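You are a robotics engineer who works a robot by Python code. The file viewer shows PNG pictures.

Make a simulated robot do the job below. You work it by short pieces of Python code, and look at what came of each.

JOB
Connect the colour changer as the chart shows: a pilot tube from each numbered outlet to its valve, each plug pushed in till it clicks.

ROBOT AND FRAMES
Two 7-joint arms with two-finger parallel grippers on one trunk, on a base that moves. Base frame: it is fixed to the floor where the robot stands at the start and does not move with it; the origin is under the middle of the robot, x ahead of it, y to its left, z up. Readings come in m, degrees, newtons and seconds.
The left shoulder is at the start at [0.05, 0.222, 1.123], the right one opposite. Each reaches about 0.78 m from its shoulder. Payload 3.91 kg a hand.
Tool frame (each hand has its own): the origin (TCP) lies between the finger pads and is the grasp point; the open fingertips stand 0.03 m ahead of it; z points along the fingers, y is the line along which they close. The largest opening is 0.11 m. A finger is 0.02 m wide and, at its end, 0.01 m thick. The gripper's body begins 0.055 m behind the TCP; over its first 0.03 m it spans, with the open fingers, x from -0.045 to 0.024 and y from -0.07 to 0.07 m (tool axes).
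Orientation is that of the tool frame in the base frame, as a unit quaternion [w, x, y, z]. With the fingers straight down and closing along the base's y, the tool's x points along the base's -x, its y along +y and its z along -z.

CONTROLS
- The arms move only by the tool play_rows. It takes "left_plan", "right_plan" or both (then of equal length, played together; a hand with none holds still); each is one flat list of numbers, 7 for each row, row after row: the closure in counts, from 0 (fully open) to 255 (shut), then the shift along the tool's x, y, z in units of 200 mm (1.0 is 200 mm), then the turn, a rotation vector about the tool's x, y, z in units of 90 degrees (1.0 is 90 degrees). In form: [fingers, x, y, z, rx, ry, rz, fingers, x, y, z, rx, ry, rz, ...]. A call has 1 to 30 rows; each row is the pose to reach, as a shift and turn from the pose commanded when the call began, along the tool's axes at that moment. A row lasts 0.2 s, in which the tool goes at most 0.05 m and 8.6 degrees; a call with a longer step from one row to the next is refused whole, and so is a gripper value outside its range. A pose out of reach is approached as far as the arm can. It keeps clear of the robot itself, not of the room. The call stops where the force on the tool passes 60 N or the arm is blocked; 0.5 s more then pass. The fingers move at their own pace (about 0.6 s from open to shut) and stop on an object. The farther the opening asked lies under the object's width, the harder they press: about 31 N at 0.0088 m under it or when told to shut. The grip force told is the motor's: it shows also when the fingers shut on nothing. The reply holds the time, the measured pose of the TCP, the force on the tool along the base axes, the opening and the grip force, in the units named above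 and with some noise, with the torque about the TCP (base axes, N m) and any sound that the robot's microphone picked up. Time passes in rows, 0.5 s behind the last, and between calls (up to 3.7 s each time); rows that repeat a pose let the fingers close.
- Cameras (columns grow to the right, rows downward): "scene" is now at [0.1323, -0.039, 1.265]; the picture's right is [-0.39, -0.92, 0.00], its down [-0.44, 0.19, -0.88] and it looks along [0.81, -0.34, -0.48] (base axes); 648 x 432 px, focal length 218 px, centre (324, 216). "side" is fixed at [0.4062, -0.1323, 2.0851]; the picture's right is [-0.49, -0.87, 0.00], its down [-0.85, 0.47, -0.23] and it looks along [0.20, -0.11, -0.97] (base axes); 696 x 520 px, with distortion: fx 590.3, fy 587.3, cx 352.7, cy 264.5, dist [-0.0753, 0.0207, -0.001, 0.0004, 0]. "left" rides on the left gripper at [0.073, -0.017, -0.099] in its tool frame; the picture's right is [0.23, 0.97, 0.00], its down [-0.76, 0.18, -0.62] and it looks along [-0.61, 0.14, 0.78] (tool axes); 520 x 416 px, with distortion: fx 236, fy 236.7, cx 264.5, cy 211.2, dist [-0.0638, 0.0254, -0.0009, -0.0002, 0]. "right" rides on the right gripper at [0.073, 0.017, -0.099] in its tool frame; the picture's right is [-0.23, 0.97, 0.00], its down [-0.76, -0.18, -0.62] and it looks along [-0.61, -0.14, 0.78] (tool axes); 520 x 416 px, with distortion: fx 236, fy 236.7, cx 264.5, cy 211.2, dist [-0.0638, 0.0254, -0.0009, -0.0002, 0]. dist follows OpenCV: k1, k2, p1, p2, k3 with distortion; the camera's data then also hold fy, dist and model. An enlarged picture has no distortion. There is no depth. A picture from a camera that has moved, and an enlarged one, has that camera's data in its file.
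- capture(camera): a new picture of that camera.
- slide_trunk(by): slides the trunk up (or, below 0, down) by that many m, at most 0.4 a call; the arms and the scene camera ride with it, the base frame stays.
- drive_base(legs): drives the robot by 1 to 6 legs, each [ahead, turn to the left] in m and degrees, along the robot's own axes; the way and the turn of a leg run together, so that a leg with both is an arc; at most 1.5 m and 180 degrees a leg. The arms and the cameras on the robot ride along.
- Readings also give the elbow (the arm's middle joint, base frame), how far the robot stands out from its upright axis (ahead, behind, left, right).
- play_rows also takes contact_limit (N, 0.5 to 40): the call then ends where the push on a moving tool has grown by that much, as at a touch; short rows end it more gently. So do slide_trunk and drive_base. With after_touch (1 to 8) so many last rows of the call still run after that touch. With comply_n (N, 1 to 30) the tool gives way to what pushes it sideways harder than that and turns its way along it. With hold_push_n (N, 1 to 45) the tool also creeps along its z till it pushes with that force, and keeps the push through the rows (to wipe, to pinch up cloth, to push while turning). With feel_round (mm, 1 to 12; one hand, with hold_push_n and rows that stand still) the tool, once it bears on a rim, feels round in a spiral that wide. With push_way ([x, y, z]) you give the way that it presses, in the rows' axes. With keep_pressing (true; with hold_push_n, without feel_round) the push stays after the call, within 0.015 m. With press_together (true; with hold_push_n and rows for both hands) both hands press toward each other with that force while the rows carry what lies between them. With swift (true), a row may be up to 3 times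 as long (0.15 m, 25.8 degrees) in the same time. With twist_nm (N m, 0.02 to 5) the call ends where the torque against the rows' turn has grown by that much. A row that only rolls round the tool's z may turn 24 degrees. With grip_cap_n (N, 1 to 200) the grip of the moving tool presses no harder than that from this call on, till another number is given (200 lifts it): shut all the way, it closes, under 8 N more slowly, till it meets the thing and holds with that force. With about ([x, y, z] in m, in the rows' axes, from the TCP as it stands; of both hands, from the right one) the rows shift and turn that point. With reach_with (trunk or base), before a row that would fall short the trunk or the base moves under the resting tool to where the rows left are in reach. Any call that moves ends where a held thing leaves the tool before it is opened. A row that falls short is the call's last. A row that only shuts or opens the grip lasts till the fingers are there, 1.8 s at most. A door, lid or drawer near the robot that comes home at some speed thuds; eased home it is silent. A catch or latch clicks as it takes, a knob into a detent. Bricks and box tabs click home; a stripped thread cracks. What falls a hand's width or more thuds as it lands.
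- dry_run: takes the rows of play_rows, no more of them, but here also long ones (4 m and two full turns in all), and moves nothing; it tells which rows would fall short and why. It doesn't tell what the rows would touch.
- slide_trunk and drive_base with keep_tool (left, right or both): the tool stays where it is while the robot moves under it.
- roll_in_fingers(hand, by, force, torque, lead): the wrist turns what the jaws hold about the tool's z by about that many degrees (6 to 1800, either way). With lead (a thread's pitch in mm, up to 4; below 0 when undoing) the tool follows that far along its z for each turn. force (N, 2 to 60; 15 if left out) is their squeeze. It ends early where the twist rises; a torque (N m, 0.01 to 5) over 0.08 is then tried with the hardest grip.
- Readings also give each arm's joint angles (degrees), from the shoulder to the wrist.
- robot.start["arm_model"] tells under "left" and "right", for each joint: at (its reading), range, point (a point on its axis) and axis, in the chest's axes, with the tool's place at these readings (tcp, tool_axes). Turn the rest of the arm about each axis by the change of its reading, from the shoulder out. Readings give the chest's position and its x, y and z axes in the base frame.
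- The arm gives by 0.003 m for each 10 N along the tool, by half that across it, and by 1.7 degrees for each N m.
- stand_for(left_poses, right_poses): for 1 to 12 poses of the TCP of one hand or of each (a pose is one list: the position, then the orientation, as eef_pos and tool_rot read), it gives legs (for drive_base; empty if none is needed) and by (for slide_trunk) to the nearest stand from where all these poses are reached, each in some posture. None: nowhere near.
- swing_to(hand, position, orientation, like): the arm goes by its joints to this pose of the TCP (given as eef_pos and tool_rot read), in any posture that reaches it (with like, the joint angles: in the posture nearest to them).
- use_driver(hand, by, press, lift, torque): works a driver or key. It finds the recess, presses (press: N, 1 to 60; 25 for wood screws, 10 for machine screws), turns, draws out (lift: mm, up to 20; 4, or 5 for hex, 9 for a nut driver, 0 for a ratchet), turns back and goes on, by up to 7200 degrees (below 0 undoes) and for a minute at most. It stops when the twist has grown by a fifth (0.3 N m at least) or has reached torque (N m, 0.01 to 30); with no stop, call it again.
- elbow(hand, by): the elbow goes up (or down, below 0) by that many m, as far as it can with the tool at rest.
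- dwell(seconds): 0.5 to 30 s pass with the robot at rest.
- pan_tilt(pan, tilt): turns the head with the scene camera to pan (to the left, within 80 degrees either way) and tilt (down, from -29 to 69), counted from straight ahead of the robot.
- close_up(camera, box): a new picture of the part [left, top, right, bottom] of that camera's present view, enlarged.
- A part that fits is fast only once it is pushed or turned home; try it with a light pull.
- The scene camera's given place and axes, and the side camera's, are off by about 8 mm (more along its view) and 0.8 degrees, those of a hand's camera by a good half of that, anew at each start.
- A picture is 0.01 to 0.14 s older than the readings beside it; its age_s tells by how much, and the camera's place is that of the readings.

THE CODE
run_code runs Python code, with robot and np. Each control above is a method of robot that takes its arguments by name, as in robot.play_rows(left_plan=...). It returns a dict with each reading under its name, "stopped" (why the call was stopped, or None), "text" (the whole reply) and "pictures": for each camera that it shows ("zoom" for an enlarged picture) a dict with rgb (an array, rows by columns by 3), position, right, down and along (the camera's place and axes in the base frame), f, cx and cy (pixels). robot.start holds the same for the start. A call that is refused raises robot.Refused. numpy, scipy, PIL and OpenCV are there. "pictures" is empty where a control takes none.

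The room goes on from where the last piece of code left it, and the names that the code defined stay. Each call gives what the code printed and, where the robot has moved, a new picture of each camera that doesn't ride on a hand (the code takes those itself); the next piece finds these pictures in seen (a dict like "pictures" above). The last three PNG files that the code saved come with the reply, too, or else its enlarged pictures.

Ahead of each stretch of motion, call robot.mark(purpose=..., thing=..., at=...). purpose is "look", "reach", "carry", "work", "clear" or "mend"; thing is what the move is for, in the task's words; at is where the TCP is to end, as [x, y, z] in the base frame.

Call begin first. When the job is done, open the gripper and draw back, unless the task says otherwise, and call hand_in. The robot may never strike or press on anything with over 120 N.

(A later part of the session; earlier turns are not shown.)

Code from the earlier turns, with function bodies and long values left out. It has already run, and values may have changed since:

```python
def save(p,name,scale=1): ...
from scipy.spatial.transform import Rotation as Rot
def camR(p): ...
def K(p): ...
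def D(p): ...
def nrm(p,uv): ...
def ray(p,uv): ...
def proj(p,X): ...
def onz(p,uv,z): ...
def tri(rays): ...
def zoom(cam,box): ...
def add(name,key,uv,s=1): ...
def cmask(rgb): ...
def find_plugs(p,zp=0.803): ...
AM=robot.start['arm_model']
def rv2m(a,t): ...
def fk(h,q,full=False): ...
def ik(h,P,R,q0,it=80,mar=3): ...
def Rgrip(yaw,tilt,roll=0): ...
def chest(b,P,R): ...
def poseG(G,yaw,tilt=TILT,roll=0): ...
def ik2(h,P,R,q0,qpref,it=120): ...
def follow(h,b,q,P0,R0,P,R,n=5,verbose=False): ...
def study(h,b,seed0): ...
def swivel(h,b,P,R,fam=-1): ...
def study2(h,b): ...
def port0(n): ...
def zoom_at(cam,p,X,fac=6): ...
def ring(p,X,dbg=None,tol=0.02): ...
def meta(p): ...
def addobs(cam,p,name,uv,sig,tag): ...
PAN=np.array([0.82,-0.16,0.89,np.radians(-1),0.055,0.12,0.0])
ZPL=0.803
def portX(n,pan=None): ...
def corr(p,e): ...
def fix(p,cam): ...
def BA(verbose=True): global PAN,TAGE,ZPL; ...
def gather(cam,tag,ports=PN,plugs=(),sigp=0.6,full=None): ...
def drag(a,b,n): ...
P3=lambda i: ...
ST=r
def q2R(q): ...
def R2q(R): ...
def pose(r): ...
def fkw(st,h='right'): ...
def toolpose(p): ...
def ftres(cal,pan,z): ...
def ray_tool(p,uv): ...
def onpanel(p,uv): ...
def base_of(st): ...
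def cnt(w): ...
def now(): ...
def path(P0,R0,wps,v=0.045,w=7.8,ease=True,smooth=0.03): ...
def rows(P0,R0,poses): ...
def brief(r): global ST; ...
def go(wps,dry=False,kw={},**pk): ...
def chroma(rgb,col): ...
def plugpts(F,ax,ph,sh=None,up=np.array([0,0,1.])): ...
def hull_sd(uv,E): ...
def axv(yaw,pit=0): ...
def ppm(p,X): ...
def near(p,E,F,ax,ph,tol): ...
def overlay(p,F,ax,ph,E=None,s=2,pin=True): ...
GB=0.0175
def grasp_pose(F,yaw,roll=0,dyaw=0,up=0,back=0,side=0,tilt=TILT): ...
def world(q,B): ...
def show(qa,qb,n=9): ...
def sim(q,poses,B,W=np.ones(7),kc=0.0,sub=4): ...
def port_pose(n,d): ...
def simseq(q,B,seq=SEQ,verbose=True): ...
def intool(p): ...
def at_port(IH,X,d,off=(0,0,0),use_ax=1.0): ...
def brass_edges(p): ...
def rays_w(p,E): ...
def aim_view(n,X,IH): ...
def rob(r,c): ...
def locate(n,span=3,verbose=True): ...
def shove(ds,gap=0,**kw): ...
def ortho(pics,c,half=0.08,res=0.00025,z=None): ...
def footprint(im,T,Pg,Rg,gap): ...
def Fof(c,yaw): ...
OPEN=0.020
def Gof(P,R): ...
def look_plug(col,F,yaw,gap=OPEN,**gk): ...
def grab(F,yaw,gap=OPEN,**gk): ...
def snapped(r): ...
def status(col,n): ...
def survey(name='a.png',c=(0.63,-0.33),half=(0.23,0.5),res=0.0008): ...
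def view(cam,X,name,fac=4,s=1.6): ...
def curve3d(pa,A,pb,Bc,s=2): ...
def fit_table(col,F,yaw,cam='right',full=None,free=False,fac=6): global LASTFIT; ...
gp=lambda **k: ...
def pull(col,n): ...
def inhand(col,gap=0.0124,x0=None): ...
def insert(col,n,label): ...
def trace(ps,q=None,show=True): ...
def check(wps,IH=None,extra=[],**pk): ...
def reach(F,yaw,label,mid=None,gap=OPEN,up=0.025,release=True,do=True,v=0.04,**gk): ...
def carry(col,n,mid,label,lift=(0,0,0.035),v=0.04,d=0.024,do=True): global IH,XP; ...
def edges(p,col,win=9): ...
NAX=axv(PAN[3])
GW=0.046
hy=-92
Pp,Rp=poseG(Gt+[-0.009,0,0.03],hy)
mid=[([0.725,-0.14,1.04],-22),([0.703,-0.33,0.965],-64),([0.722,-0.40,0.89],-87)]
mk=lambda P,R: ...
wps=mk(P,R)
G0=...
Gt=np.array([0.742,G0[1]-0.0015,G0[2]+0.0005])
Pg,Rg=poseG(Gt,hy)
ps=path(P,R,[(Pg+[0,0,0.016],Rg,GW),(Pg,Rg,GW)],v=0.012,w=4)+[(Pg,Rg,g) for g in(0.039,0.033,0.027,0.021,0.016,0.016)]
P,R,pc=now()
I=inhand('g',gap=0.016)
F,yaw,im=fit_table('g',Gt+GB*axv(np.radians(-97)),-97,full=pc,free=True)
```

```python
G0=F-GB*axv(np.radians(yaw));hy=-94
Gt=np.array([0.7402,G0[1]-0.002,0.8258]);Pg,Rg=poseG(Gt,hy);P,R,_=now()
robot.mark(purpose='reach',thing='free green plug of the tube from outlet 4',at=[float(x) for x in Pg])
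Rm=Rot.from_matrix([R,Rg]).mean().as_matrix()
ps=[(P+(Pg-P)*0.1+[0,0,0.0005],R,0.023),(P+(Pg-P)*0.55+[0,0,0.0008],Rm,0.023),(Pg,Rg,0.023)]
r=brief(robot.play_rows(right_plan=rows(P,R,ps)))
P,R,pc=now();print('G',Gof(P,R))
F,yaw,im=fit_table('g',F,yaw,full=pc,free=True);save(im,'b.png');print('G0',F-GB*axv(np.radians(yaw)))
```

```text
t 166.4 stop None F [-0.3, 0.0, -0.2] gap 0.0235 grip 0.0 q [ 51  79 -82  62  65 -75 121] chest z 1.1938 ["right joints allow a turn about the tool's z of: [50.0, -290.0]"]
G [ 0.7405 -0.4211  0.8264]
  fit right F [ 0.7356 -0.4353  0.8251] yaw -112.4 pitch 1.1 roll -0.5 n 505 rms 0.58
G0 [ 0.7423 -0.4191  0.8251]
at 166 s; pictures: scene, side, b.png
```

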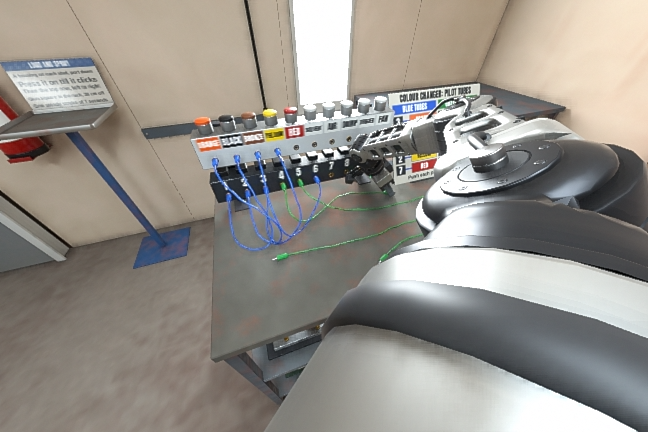

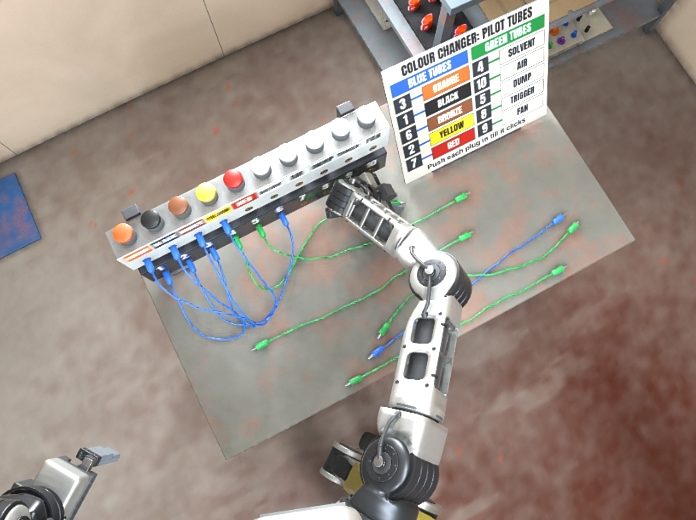

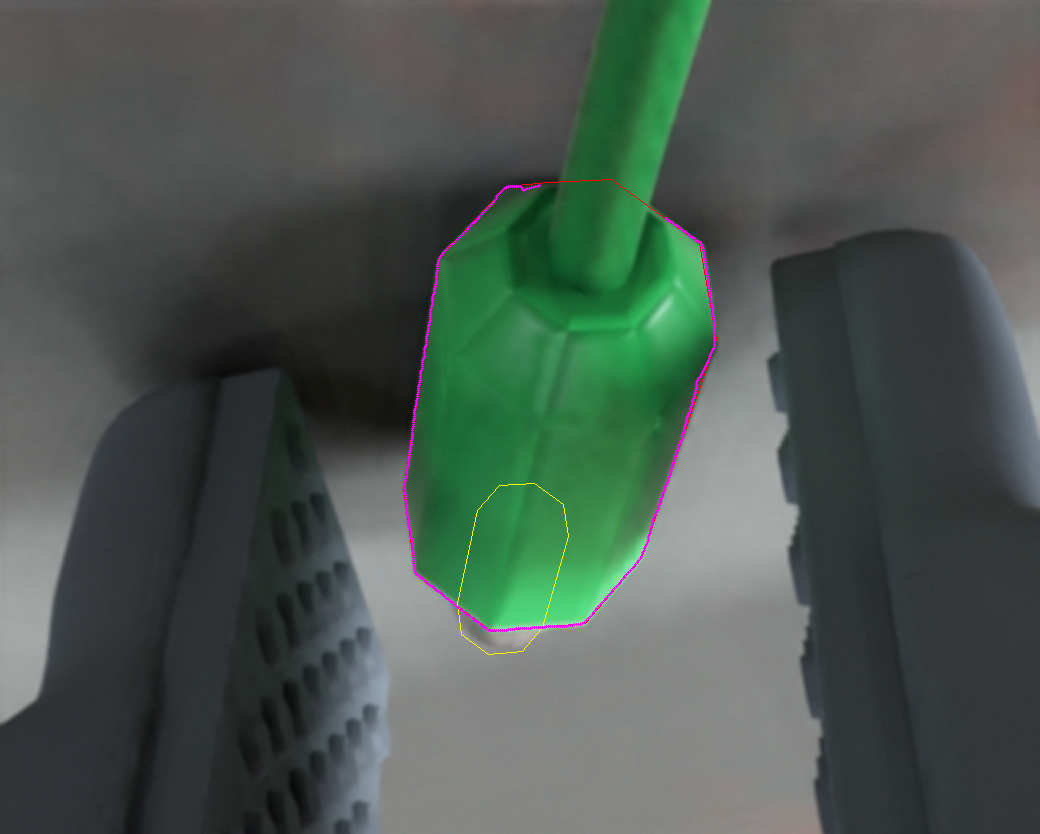

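```python
P,R,_=now();d=np.array([0.0003,0.0002,-0.0008])
r=brief(robot.play_rows(right_plan=rows(P,R,[(P+d,R,0.018),(P+d,R,0.014),(P+d,R,0)])))
mid=[([0.715,-0.36,0.93],-68),([0.725,-0.24,1.0],-25),([0.755,-0.188,1.008],-4)]
ok=carry('g','V6',mid,'green tube from outlet 4 to the SOLVENT valve',lift=(-0.012,0.004,0.035),do=False)
```

```text
t 172.2 stop None F [0.2, 0.3, 0.3] gap 0.0112 grip 30.7 q [ 51  79 -82  62  65 -75 121] chest z 1.1938 ['right_mean force: [0.06, 0.08, -0.06]', "right joints allow a turn about the tool's z of: [50.0, -290.0]"]
  in hand: fwd/side/up mm [ 1.19 -0.35 -0.51] yaw/pitch/roll [ 1.4  1.5 -0.8] score 201 rms 1.35
  check rows 16 clear [12 20 30 38 47 54 59 64 67 67 65 58 47 36 22 11] zmin 0.853 elbow zmin 1.16 q end [ 58  89 -58 101  62 -68  54] max step 10 | every row is in reach
at 172 s; pictures: scene, side, c.png
```

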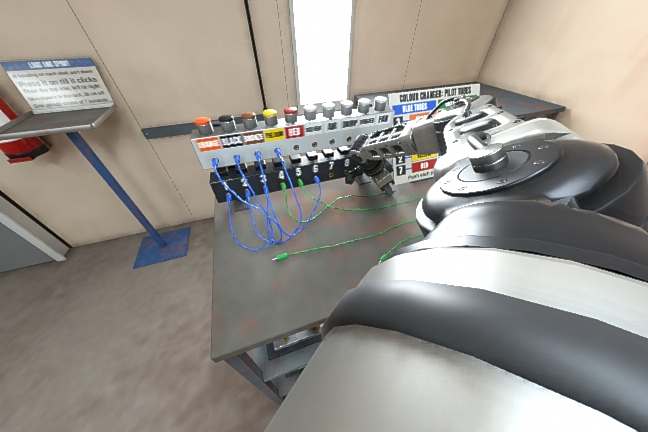

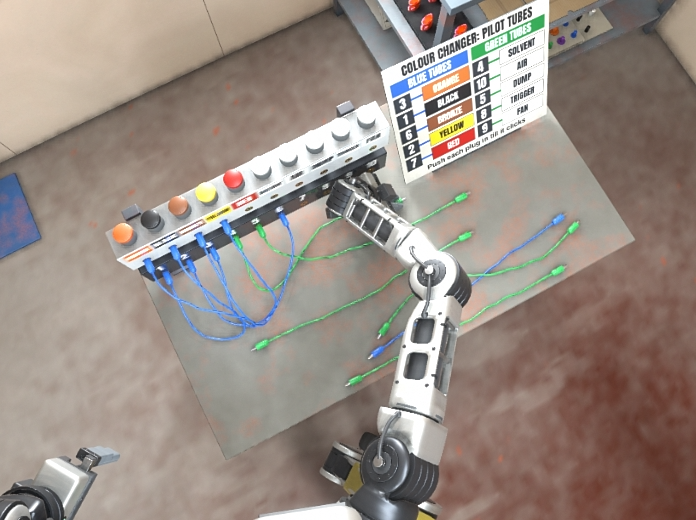

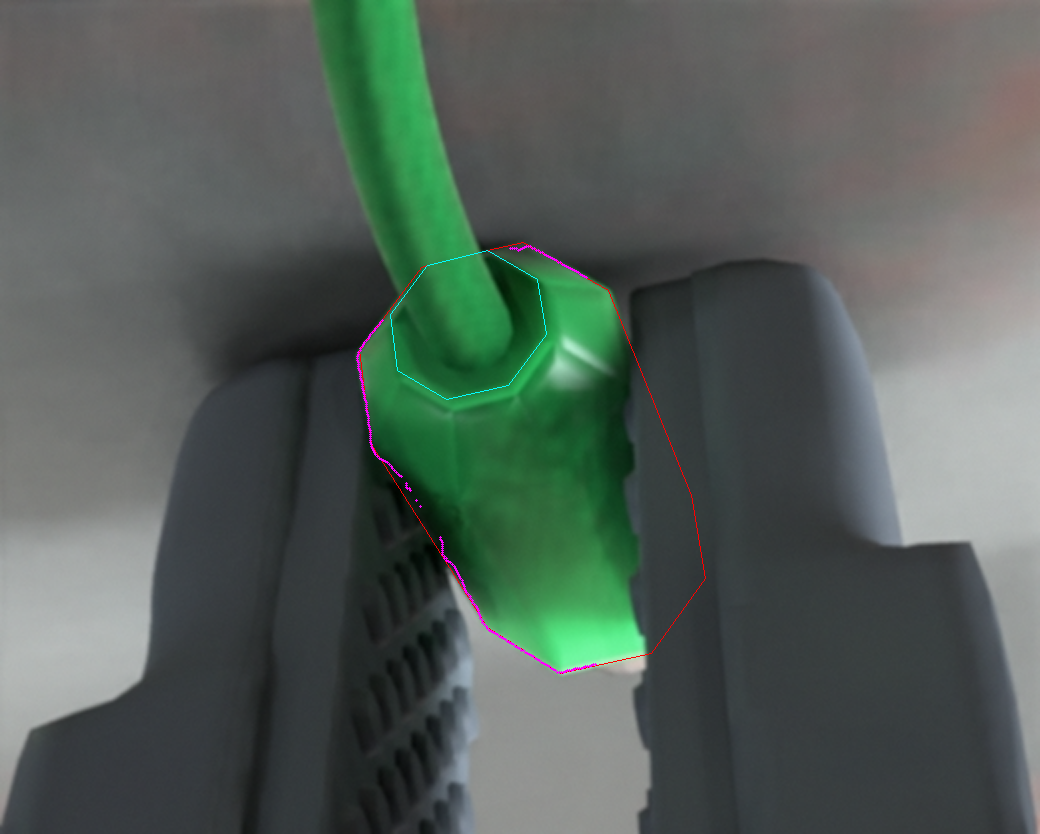

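```python
ok=carry('g','V6',mid,'green tube from outlet 4 to the SOLVENT valve',lift=(-0.012,0.004,0.035))
```

```text
in hand: fwd/side/up mm [ 1.11 -0.34 -0.46] yaw/pitch/roll [ 1.4  1.5 -0.8] score 200 rms 1.28
  check rows 16 clear [12 20 30 38 47 54 59 64 67 67 65 58 47 36 22 11] zmin 0.853 elbow zmin 1.16 q end [ 58  89 -58 101  62 -68  54] max step 10 | every row is in reach
t 175.9 stop None F [1.1, 0.6, 0.4] gap 0.0111 grip 30.8 q [ 63  93 -65 109  62 -68  58] chest z 1.1928 ["right joints allow a turn about the tool's z of: [110.0, -230.0]"]
   rows 16 err mm [ 0.5  1.7 -1. ] deg [ 0.02  0.28 -0.14]
  in hand: fwd/side/up mm [ 0.21 -0.16 -0.02] yaw/pitch/roll [ 0.9  1.3 -1.1] score 233 rms 1.08
  port V6 offset mm [ 1.31 -1.59  0.94] pts [('V3', 305, 0.21), ('V4', 291, 0.16), ('V5', 381, 0.06), ('V6', 140, 0.05), ('V7', 336, 0.05), ('V8', 307, 0.08), ('V9', 284, 0.16)]
  tip to port: along -12.75 lat 2.46 up -0.94 mm; axis yaw -0.2 pitch 0.5
at 176 s; pictures: scene, side, c.png, a.png, b.png
```

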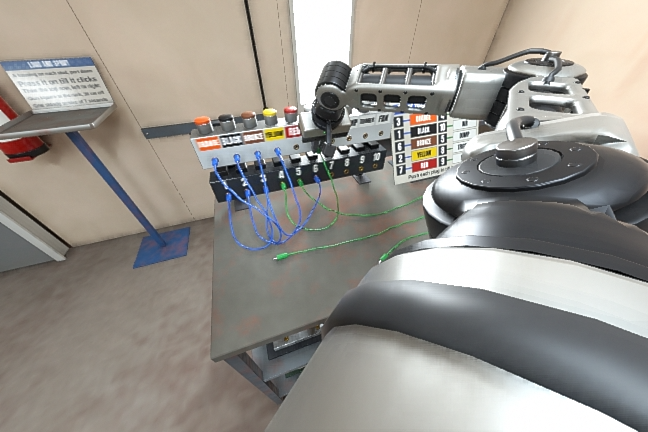

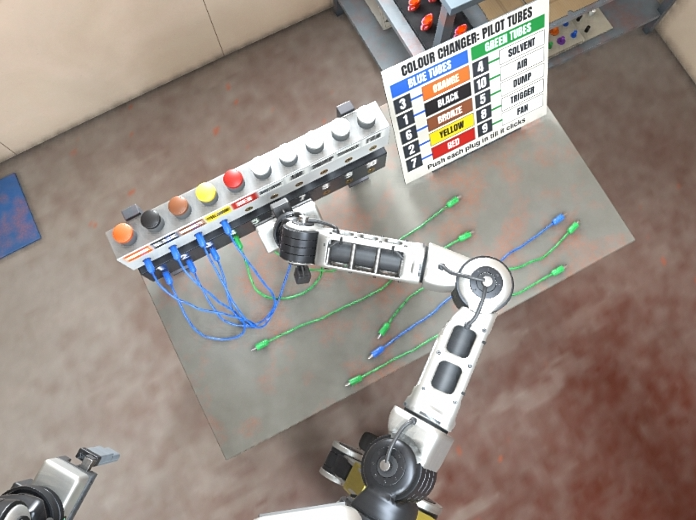

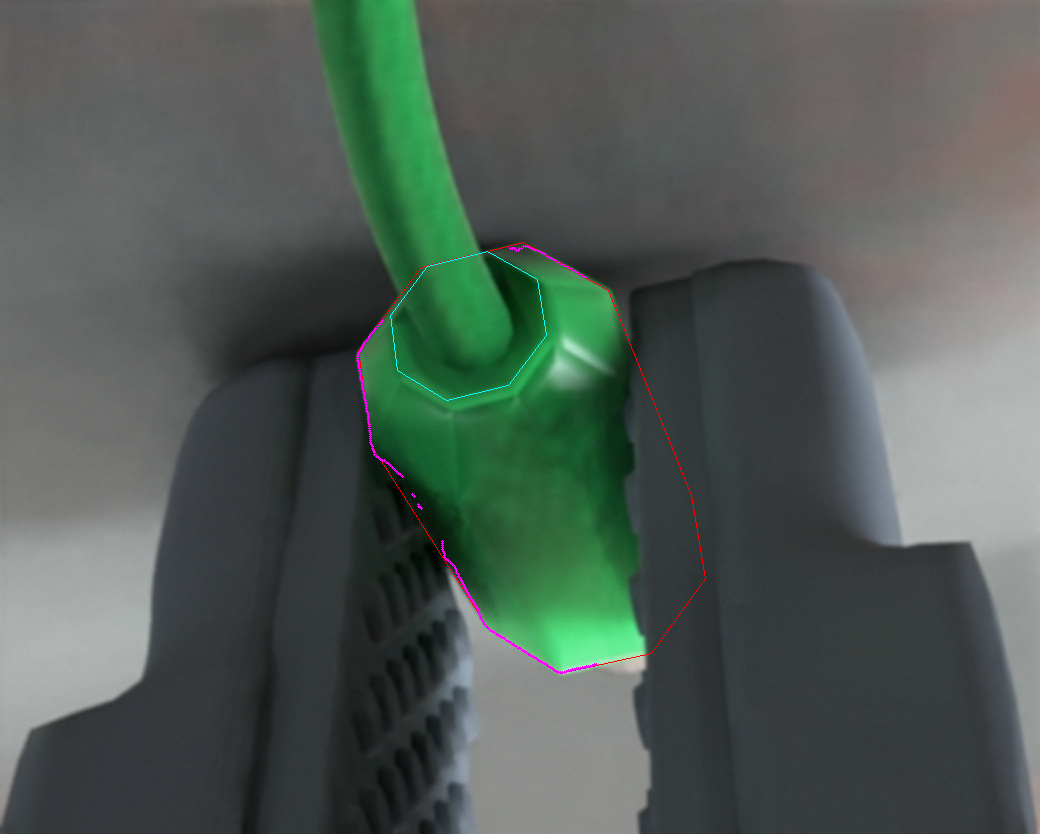

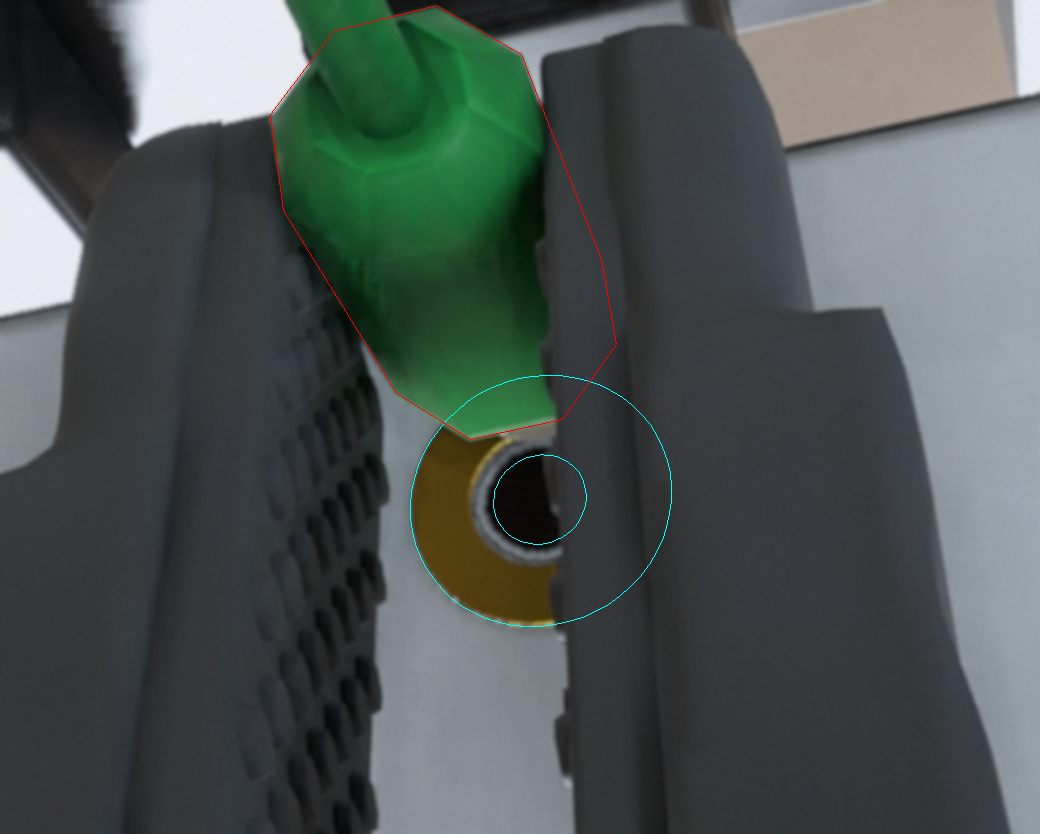

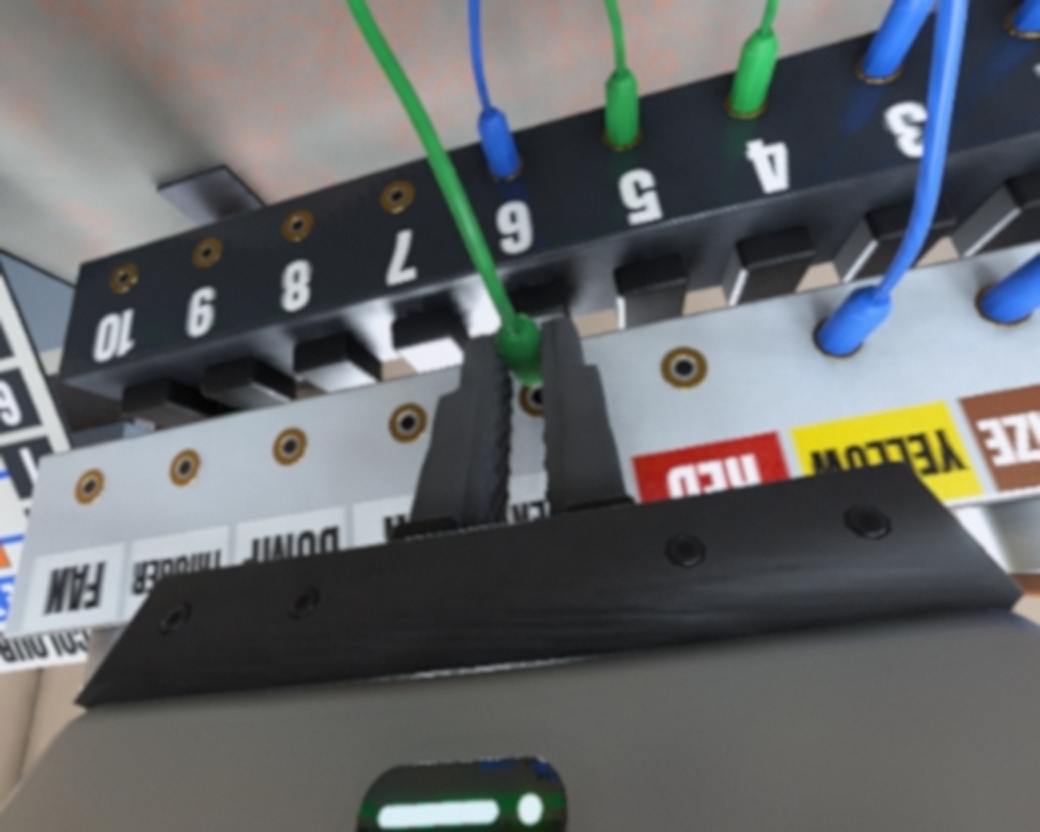

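```python
r=insert('g','V6','green plug into the SOLVENT valve')
if snapped(r): r=pull('g','V6')
survey('b.png');view('scene',[0.72,-0.18,0.9],'c.png',3.5);
```

```text
t 178.7 stop stopped in row 10 (right hand): the force on the tool changed by as much as was asked; the commanded pose now lies on the row's line, as far along as the tool got F [-5.4, 1.3, 0.8] gap 0.0111 grip 30.9 q [ 63  90 -63 101  64 -69  53] chest z 1.1928 ["right joints allow a turn about the tool's z of: [110.0, -220.0]", 'heard: snap', "stopped in row 10 (right hand): the force on the tool changed by as much as was asked; the commanded pose now lies on the row's line, as far along as the tool got"]
  in hand: fwd/side/up mm [ 0.28 -0.19  0.01] yaw/pitch/roll [ 0.8  0.7 -1.2] score 247 rms 1.36
  tip to port: along 11.44 lat 0.28 up 0.34 mm; axis yaw 0.2 pitch -1.0
t 179.5 stop None F [4.8, 2.1, -0.6] gap 0.0111 grip 31.7 q [ 63  91 -64 102  63 -67  54] chest z 1.1933 ['right_mean force: [5.09, 2.34, -0.75]', "right joints allow a turn about the tool's z of: [110.0, -220.0]"]
  in hand: fwd/side/up mm [ 0.29 -0.19 -0.  ] yaw/pitch/roll [ 0.7  0.7 -1.1] score 244 rms 1.40
  tip to port: along 11.29 lat 0.24 up 0.42 mm; axis yaw 0.4 pitch -0.0
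   g [ 0.681 -0.536] yaw -81 area 426
   g [ 0.604 -0.016] yaw 89 area 440
   g [ 0.599 -0.518] yaw -90 area 423
   b [ 0.531 -0.723] yaw -83 area 424
   g [ 0.507 -0.261] yaw 115 area 432
   g [ 0.498 -0.742] yaw -74 area 451
   b [ 0.472 -0.224] yaw 97 area 414
   g [ 0.442 -0.154] yaw 88 area 430
at 180 s; pictures: scene, side, a.png, b.png, c.png
```

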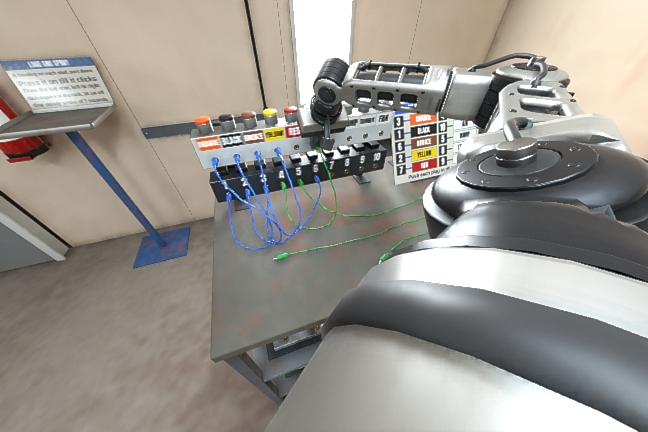

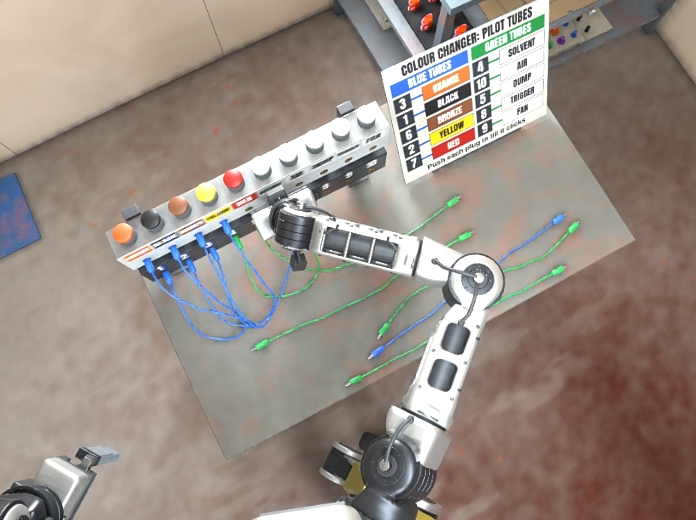

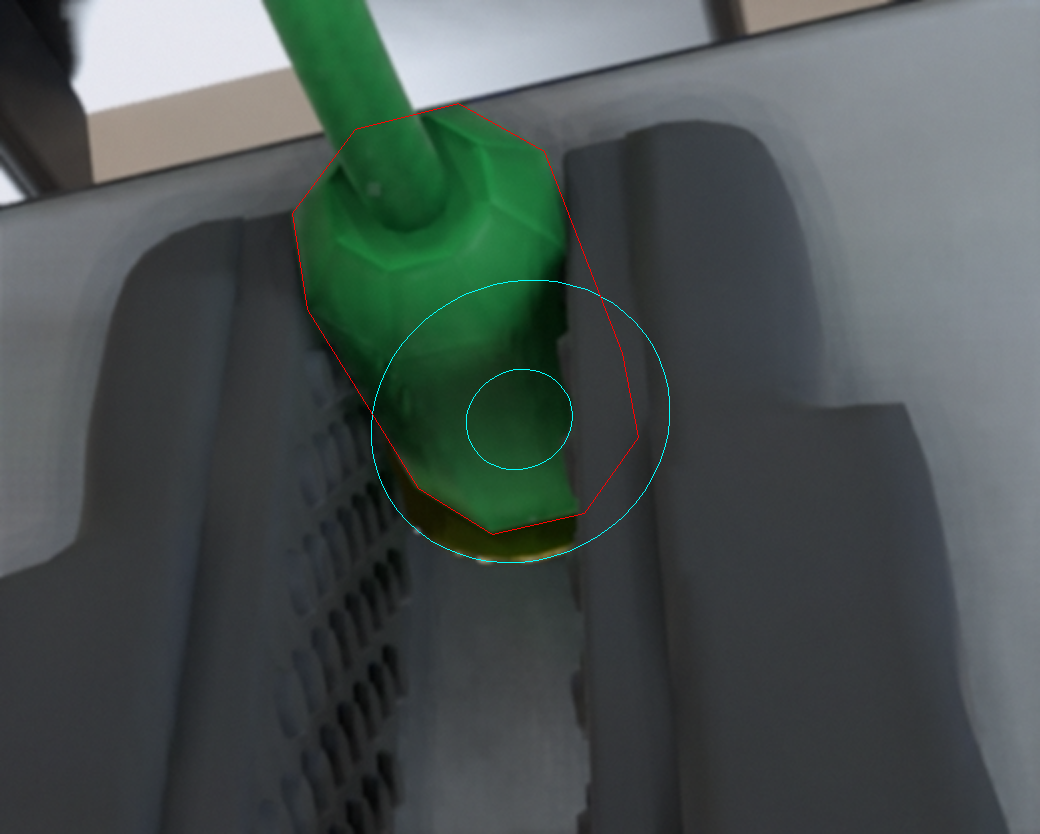

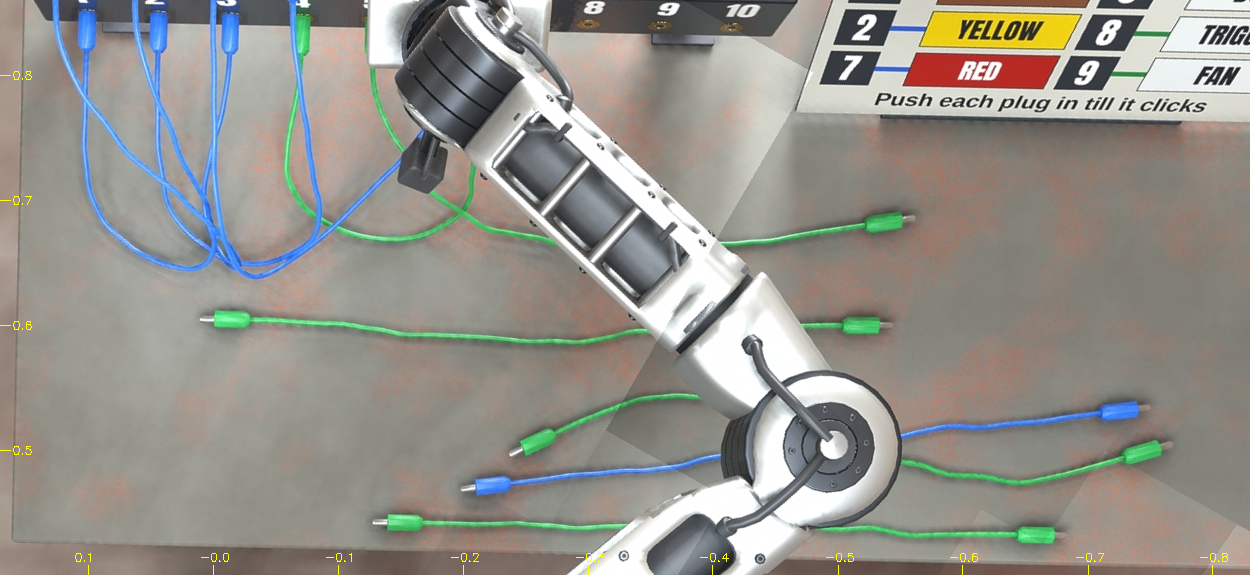

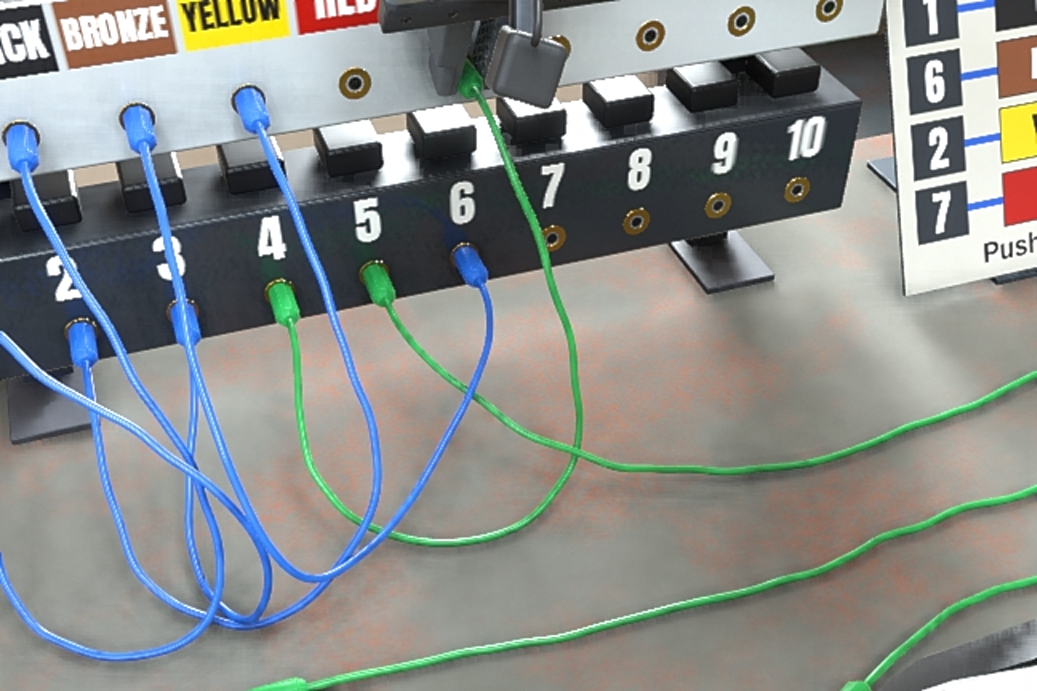

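```python
B=base_of(ST);print(B,np.array(AM['right']['range']))
tg={'T7L':(Fof((0.507,-0.261),114.5),114.5),'T8L':(Fof((0.472,-0.224),97),97),'T9L':(Fof((0.442,-0.154),88),88),'T9R':(Fof((0.44,-0.645),-95),-95),'T7R':(Fof((0.49,-0.66),-95),-95),'T8R':(Fof((0.53,-0.62),-92),-92),'T4R':(Fof((0.599,-0.518),-90),-90)}
for k,(F_,y_) in tg.items():
    Pg,Rg=grasp_pose(F_,y_);print(k)
    for fam in(-1,1):
        print('  fam',fam,' | '.join('%s m%d e%.2f'%(q.round().astype(int).tolist(),m,e) for m,q,e in swivel('right',B,Pg,Rg,fam) if m>-5))
```

```text
(0.1207, 0.0149, np.float64(34.3940324980365), 0.06980000000000008) [[ -66.  170.]
 [ -23.  147.]
 [-147.  147.]
 [   2.  144.]
 [-164.  164.]
 [-115.  115.]
 [-172.  172.]]
T7L
  fam -1 [73, 113, -120, 101, 132, -56, -122] m27 e1.21 | [41, 109, -100, 101, 150, -48, -135] m14 e1.25 | [11, 109, -80, 101, 166, -44, -147] m-2 e1.27 | [73, 22, 120, 101, -87, -101, 150] m13 e1.11
  fam 1 [73, 113, -120, 101, -48, 56, 58] m27 e1.21 | [41, 109, -100, 101, -30, 48, 45] m38 e1.25 | [11, 109, -80, 101, -14, 44, 33] m38 e1.27 | [-21, 113, -60, 101, 9, 44, 15] m34 e1.28 | [73, 22, 120, 101, 93, 101, -30] m13 e1.11
T8L
  fam -1 [62, 118, -120, 116, 138, -34, -115] m25 e1.24 | [-1, 113, -80, 116, -159, -28, -168] m4 e1.29 | [-33, 118, -60, 116, -130, -38, 169] m2 e1.29 | [-34, 12, 60, 116, 72, -111, -94] m4 e0.95 | [62, 12, 120, 116, -68, -116, 157] m0 e1.05
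  fam 1 [62, 118, -120, 116, -42, 34, 65] m27 e1.24 | [29, 113, -100, 116, -8, 27, 38] m27 e1.28 | [-1, 113, -80, 116, 21, 28, 12] m27 e1.29 | [-33, 118, -60, 116, 50, 38, -11] m27 e1.29 | [-34, 12, 60, 116, -108, 111, 86] m4 e0.95 | [62, 12, 120, 116, 112, 116, -23] m0 e1.05
T9L
  fam -1 [94, 134, -140, 132, 91, -39, -70] m7 e1.16 | [54, 114, -120, 132, 125, -10, -92] m12 e1.25 | [27, 110, -100, 132, -153, -7, -170] m2 e1.27 | [1, 110, -80, 132, -114, -14, 154] m12 e1.28 | [-26, 114, -60, 132, -100, -24, 144] m12 e1.28 | [-66, 133, -40, 132, -86, -53, 142] m0 e1.26 | [-66, 28, 40, 131, 82, -64, -72] m0 e1.07 | [-26, -7, 60, 132, 58, -115, -89] m0 e0.92 | [94, 28, 140, 132, -77, -78, 146] m7 e1.20
  fam 1 [94, 134, -140, 132, -89, 39, 110] m7 e1.16 | [54, 114, -120, 132, -55, 10, 88] m12 e1.25 | [27, 110, -100, 132, 27, 7, 10] m12 e1.27 | [1, 110, -80, 132, 66, 14, -26] m12 e1.28 | [-26, 114, -60, 132, 80, 24, -36] m12 e1.28 | [-66, 133, -40, 132, 94, 53, -38] m0 e1.26 | [-66, 28, 40, 131, -98, 64, 108] m0 e1.07 | [-26, -7, 60, 132, -122, 115, 91] m0 e0.92 | [94, 28, 140, 132, 103, 78, -34] m7 e1.20
T9R
  fam -1 [25, 110, -120, 86, 57, -16, 151] m21 e1.27 | [-8, 106, -100, 86, 32, -8, -171] m0 e1.26 | [-38, 106, -80, 86, -23, -8, -107] m27 e1.24 | [-38, 22, 80, 86, 12, -79, 60] m27 e0.98 | [-8, 22, 100, 86, -13, -79, 30] m35 e0.93 | [25, 33, 120, 86, -39, -65, 0] m27 e0.97
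  fam 1 [25, 110, -120, 86, -123, 16, -29] m27 e1.27 | [-8, 106, -100, 86, -148, 8, 9] m15 e1.26 | [-38, 106, -80, 86, 157, 8, 73] m7 e1.24 | [-38, 22, 80, 86, -168, 79, -120] m-3 e0.98 | [-8, 22, 100, 86, 167, 79, -150] m-2 e0.93
T7R
  fam -1 [35, 107, -120, 76, 82, -23, 121] m27 e1.25 | [1, 104, -100, 75, 93, -13, 123] m43 e1.25 | [-30, 104, -80, 75, 113, -5, 112] m36 e1.24 | [-64, 107, -60, 75, -109, -6, -13] m2 e1.22 | [-64, 41, 60, 75, 37, -68, 86] m2 e1.09 | [-30, 31, 80, 75, 6, -79, 56] m36 e0.98 | [1, 31, 100, 75, -23, -75, 29] m40 e0.95 | [35, 41, 120, 75, -52, -56, 3] m27 e1.01
  fam 1 [35, 107, -120, 76, -98, 23, -59] m27 e1.25 | [1, 104, -100, 75, -87, 13, -57] m43 e1.25 | [-30, 104, -80, 75, -67, 5, -68] m36 e1.24 | [-64, 107, -60, 75, 71, 6, 167] m2 e1.22 | [-64, 41, 60, 75, -143, 68, -94] m2 e1.09 | [1, 31, 100, 75, 157, 75, -151] m7 e0.95
T8R
  fam -1 [54, 111, -120, 81, 68, -38, 122] m27 e1.24 | [17, 107, -100, 81, 76, -26, 130] m40 e1.26 | [-15, 107, -80, 81, 82, -16, 135] m37 e1.26 | [-52, 111, -60, 81, 96, -3, 136] m13 e1.24 | [-53, 40, 60, 81, 28, -76, 83] m13 e1.05 | [-15, 28, 80, 81, -6, -82, 50] m32 e0.95 | [17, 28, 100, 81, -35, -72, 21] m43 e0.95 | [54, 40, 120, 81, -61, -46, -5] m27 e1.06
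  fam 1 [54, 111, -120, 81, -112, 38, -58] m27 e1.24 | [17, 107, -100, 81, -104, 26, -50] m40 e1.26 | [-15, 107, -80, 81, -98, 16, -45] m40 e1.26 | [-52, 111, -60, 81, -84, 3, -44] m13 e1.24 | [-53, 40, 60, 81, -152, 76, -97] m11 e1.05 | [17, 28, 100, 81, 145, 72, -159] m13 e0.95 | [54, 40, 120, 81, 119, 46, 175] m-3 e1.06
T4R
  fam -1 [76, 108, -120, 90, 57, -62, 126] m27 e1.20 | [45, 105, -100, 90, 63, -54, 132] m40 e1.23 | [17, 105, -80, 90, 68, -47, 136] m36 e1.25 | [-13, 108, -60, 90, 73, -39, 140] m31 e1.26 | [-13, 28, 60, 90, -6, -93, 66] m22 e0.94 | [17, 18, 80, 90, -36, -81, 37] m33 e0.93 | [45, 18, 100, 90, -57, -61, 17] m40 e1.00 | [76, 28, 120, 90, -77, -32, 1] m27 e1.12
  fam 1 [76, 108, -120, 90, -123, 62, -54] m27 e1.20 | [45, 105, -100, 90, -117, 54, -48] m42 e1.23 | [17, 105, -80, 90, -112, 47, -44] m42 e1.25 | [-13, 108, -60, 90, -107, 39, -40] m39 e1.26 | [17, 18, 80, 90, 144, 81, -143] m20 e0.93 | [45, 18, 100, 90, 123, 61, -163] m9 e1.00
at 180 s; pictures: none, as the robot has not moved
```

```python
F,yaw,im=fit_table('g',*tg['T7L'],cam='side');save(im,'a.png')
mids={'a':[([0.70,-0.20,1.03],25),([0.60,-0.24,0.96],75)],
      'b':[([0.71,-0.20,1.04],35),([0.63,-0.25,0.98],90),([0.55,-0.27,0.90],112)],
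      'c':[([0.69,-0.24,1.03],15),([0.59,-0.29,0.95],70)],
      'd':[([0.70,-0.16,1.04],30),([0.60,-0.17,0.97],85),([0.53,-0.23,0.89],112)]}
for k,m in mids.items():
    print(k);reach(F,yaw,'',mid=m,do=False)
```

```text
fit side F [ 0.5006 -0.2481  0.8249] yaw 115.4 pitch -0.0 roll 0.0 n 162 rms 0.47
a
  check rows 19 clear [ 11  27  45  63  80  97 110 123 132 140 149 158 170 183 191 196 203 208 211] zmin 0.845 elbow zmin 1.19 q end [  85  116 -126  101  125  -61 -119] max step 15 | every row is in reach
b
  check rows 20 clear [ 11  26  39  49  59  70  81  91  95  99 104 109 116 124 134 151 168 189 204 211] zmin 0.845 elbow zmin 1.20 q end [  78  114 -123  101  129  -58 -121] max step 15 | every row is in reach
c
  check rows 19 clear [ 11  28  56  84 108 119 131 143 153 160 167 176 185 195 201 203 206 210 211] zmin 0.845 elbow zmin 1.18 q end [  91  118 -128  101  121  -63 -116] max step 17 | every row is in reach
d
  check rows 20 clear [ 11  27  43  57  72  87 100 112 120 127 134 142 152 163 172 180 189 200 207 211] zmin 0.845 elbow zmin 1.20 q end [  76  113 -121  101  130  -57 -122] max step 13 | every row is in reach
at 180 s; pictures: scene, side, a.png
```

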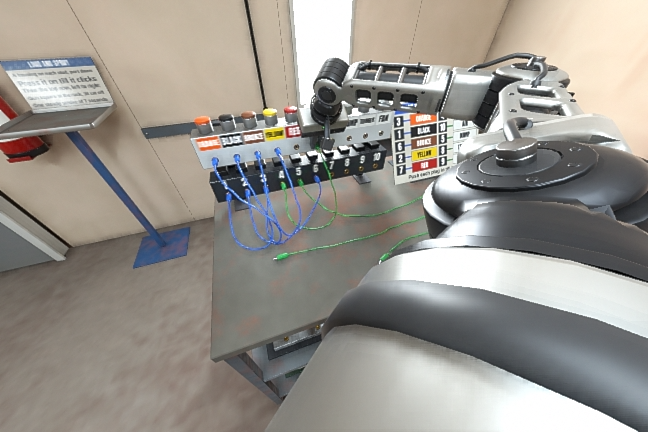

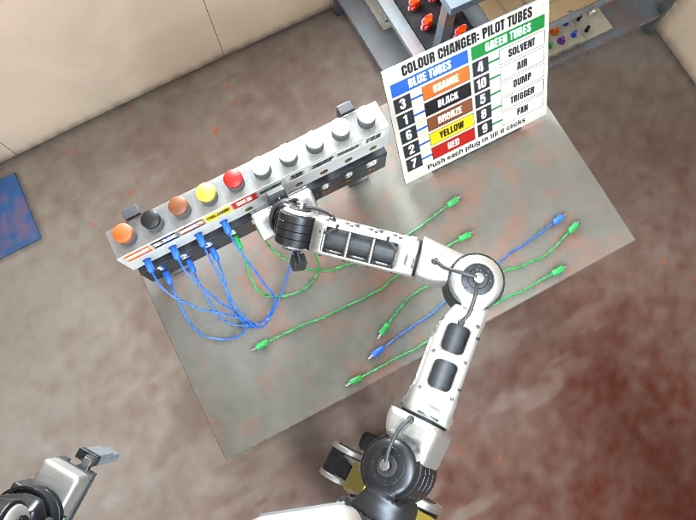

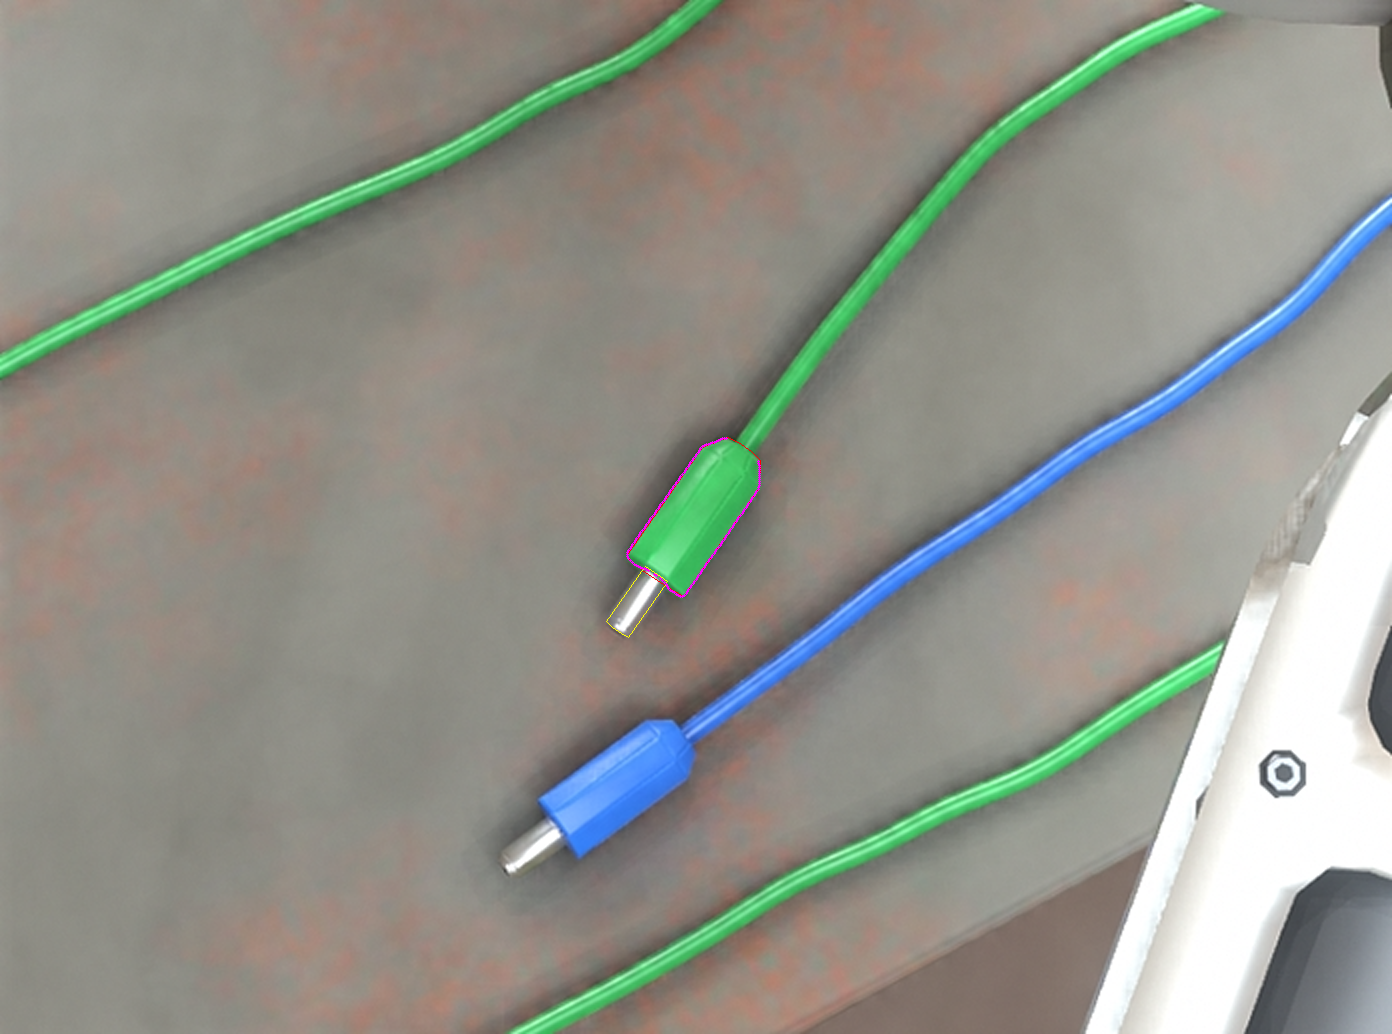

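```python
r=reach(F,yaw,'green tube for outlet 8',mid=mids['b'])
F,yaw=look_plug('g',F,yaw)
```

```text
check rows 20 clear [ 11  26  39  49  59  70  81  91  95  99 104 109 116 124 134 151 168 189 204 211] zmin 0.845 elbow zmin 1.20 q end [  78  114 -123  101  129  -58 -121] max step 15 | every row is in reach
t 180.5 stop None F [0.4, 0.1, -0.6] gap 0.0204 grip 0.0 q [ 63  91 -64 103  63 -67  54] chest z 1.1939 ['right_mean force: [0.19, 0.22, -0.03]', "right joints allow a turn about the tool's z of: [110.0, -220.0]"]
t 184.9 stop None F [0.4, -0.5, -0.1] gap 0.0204 grip 0.0 q [  80  119 -118  105  124  -63 -116] chest z 1.1949 ["right joints allow a turn about the tool's z of: [310.0, -60.0]"]
   err mm [-3.4 -2.   1.6] [-0.61  0.34 -0.19] elbow [0.334, -0.4343, 1.209]
  fit right F [ 0.5003 -0.2476  0.8245] yaw 115.4 pitch 0.5 roll -1.6 n 500 rms 0.70
at 185 s; pictures: scene, side, a.png, b.png
```

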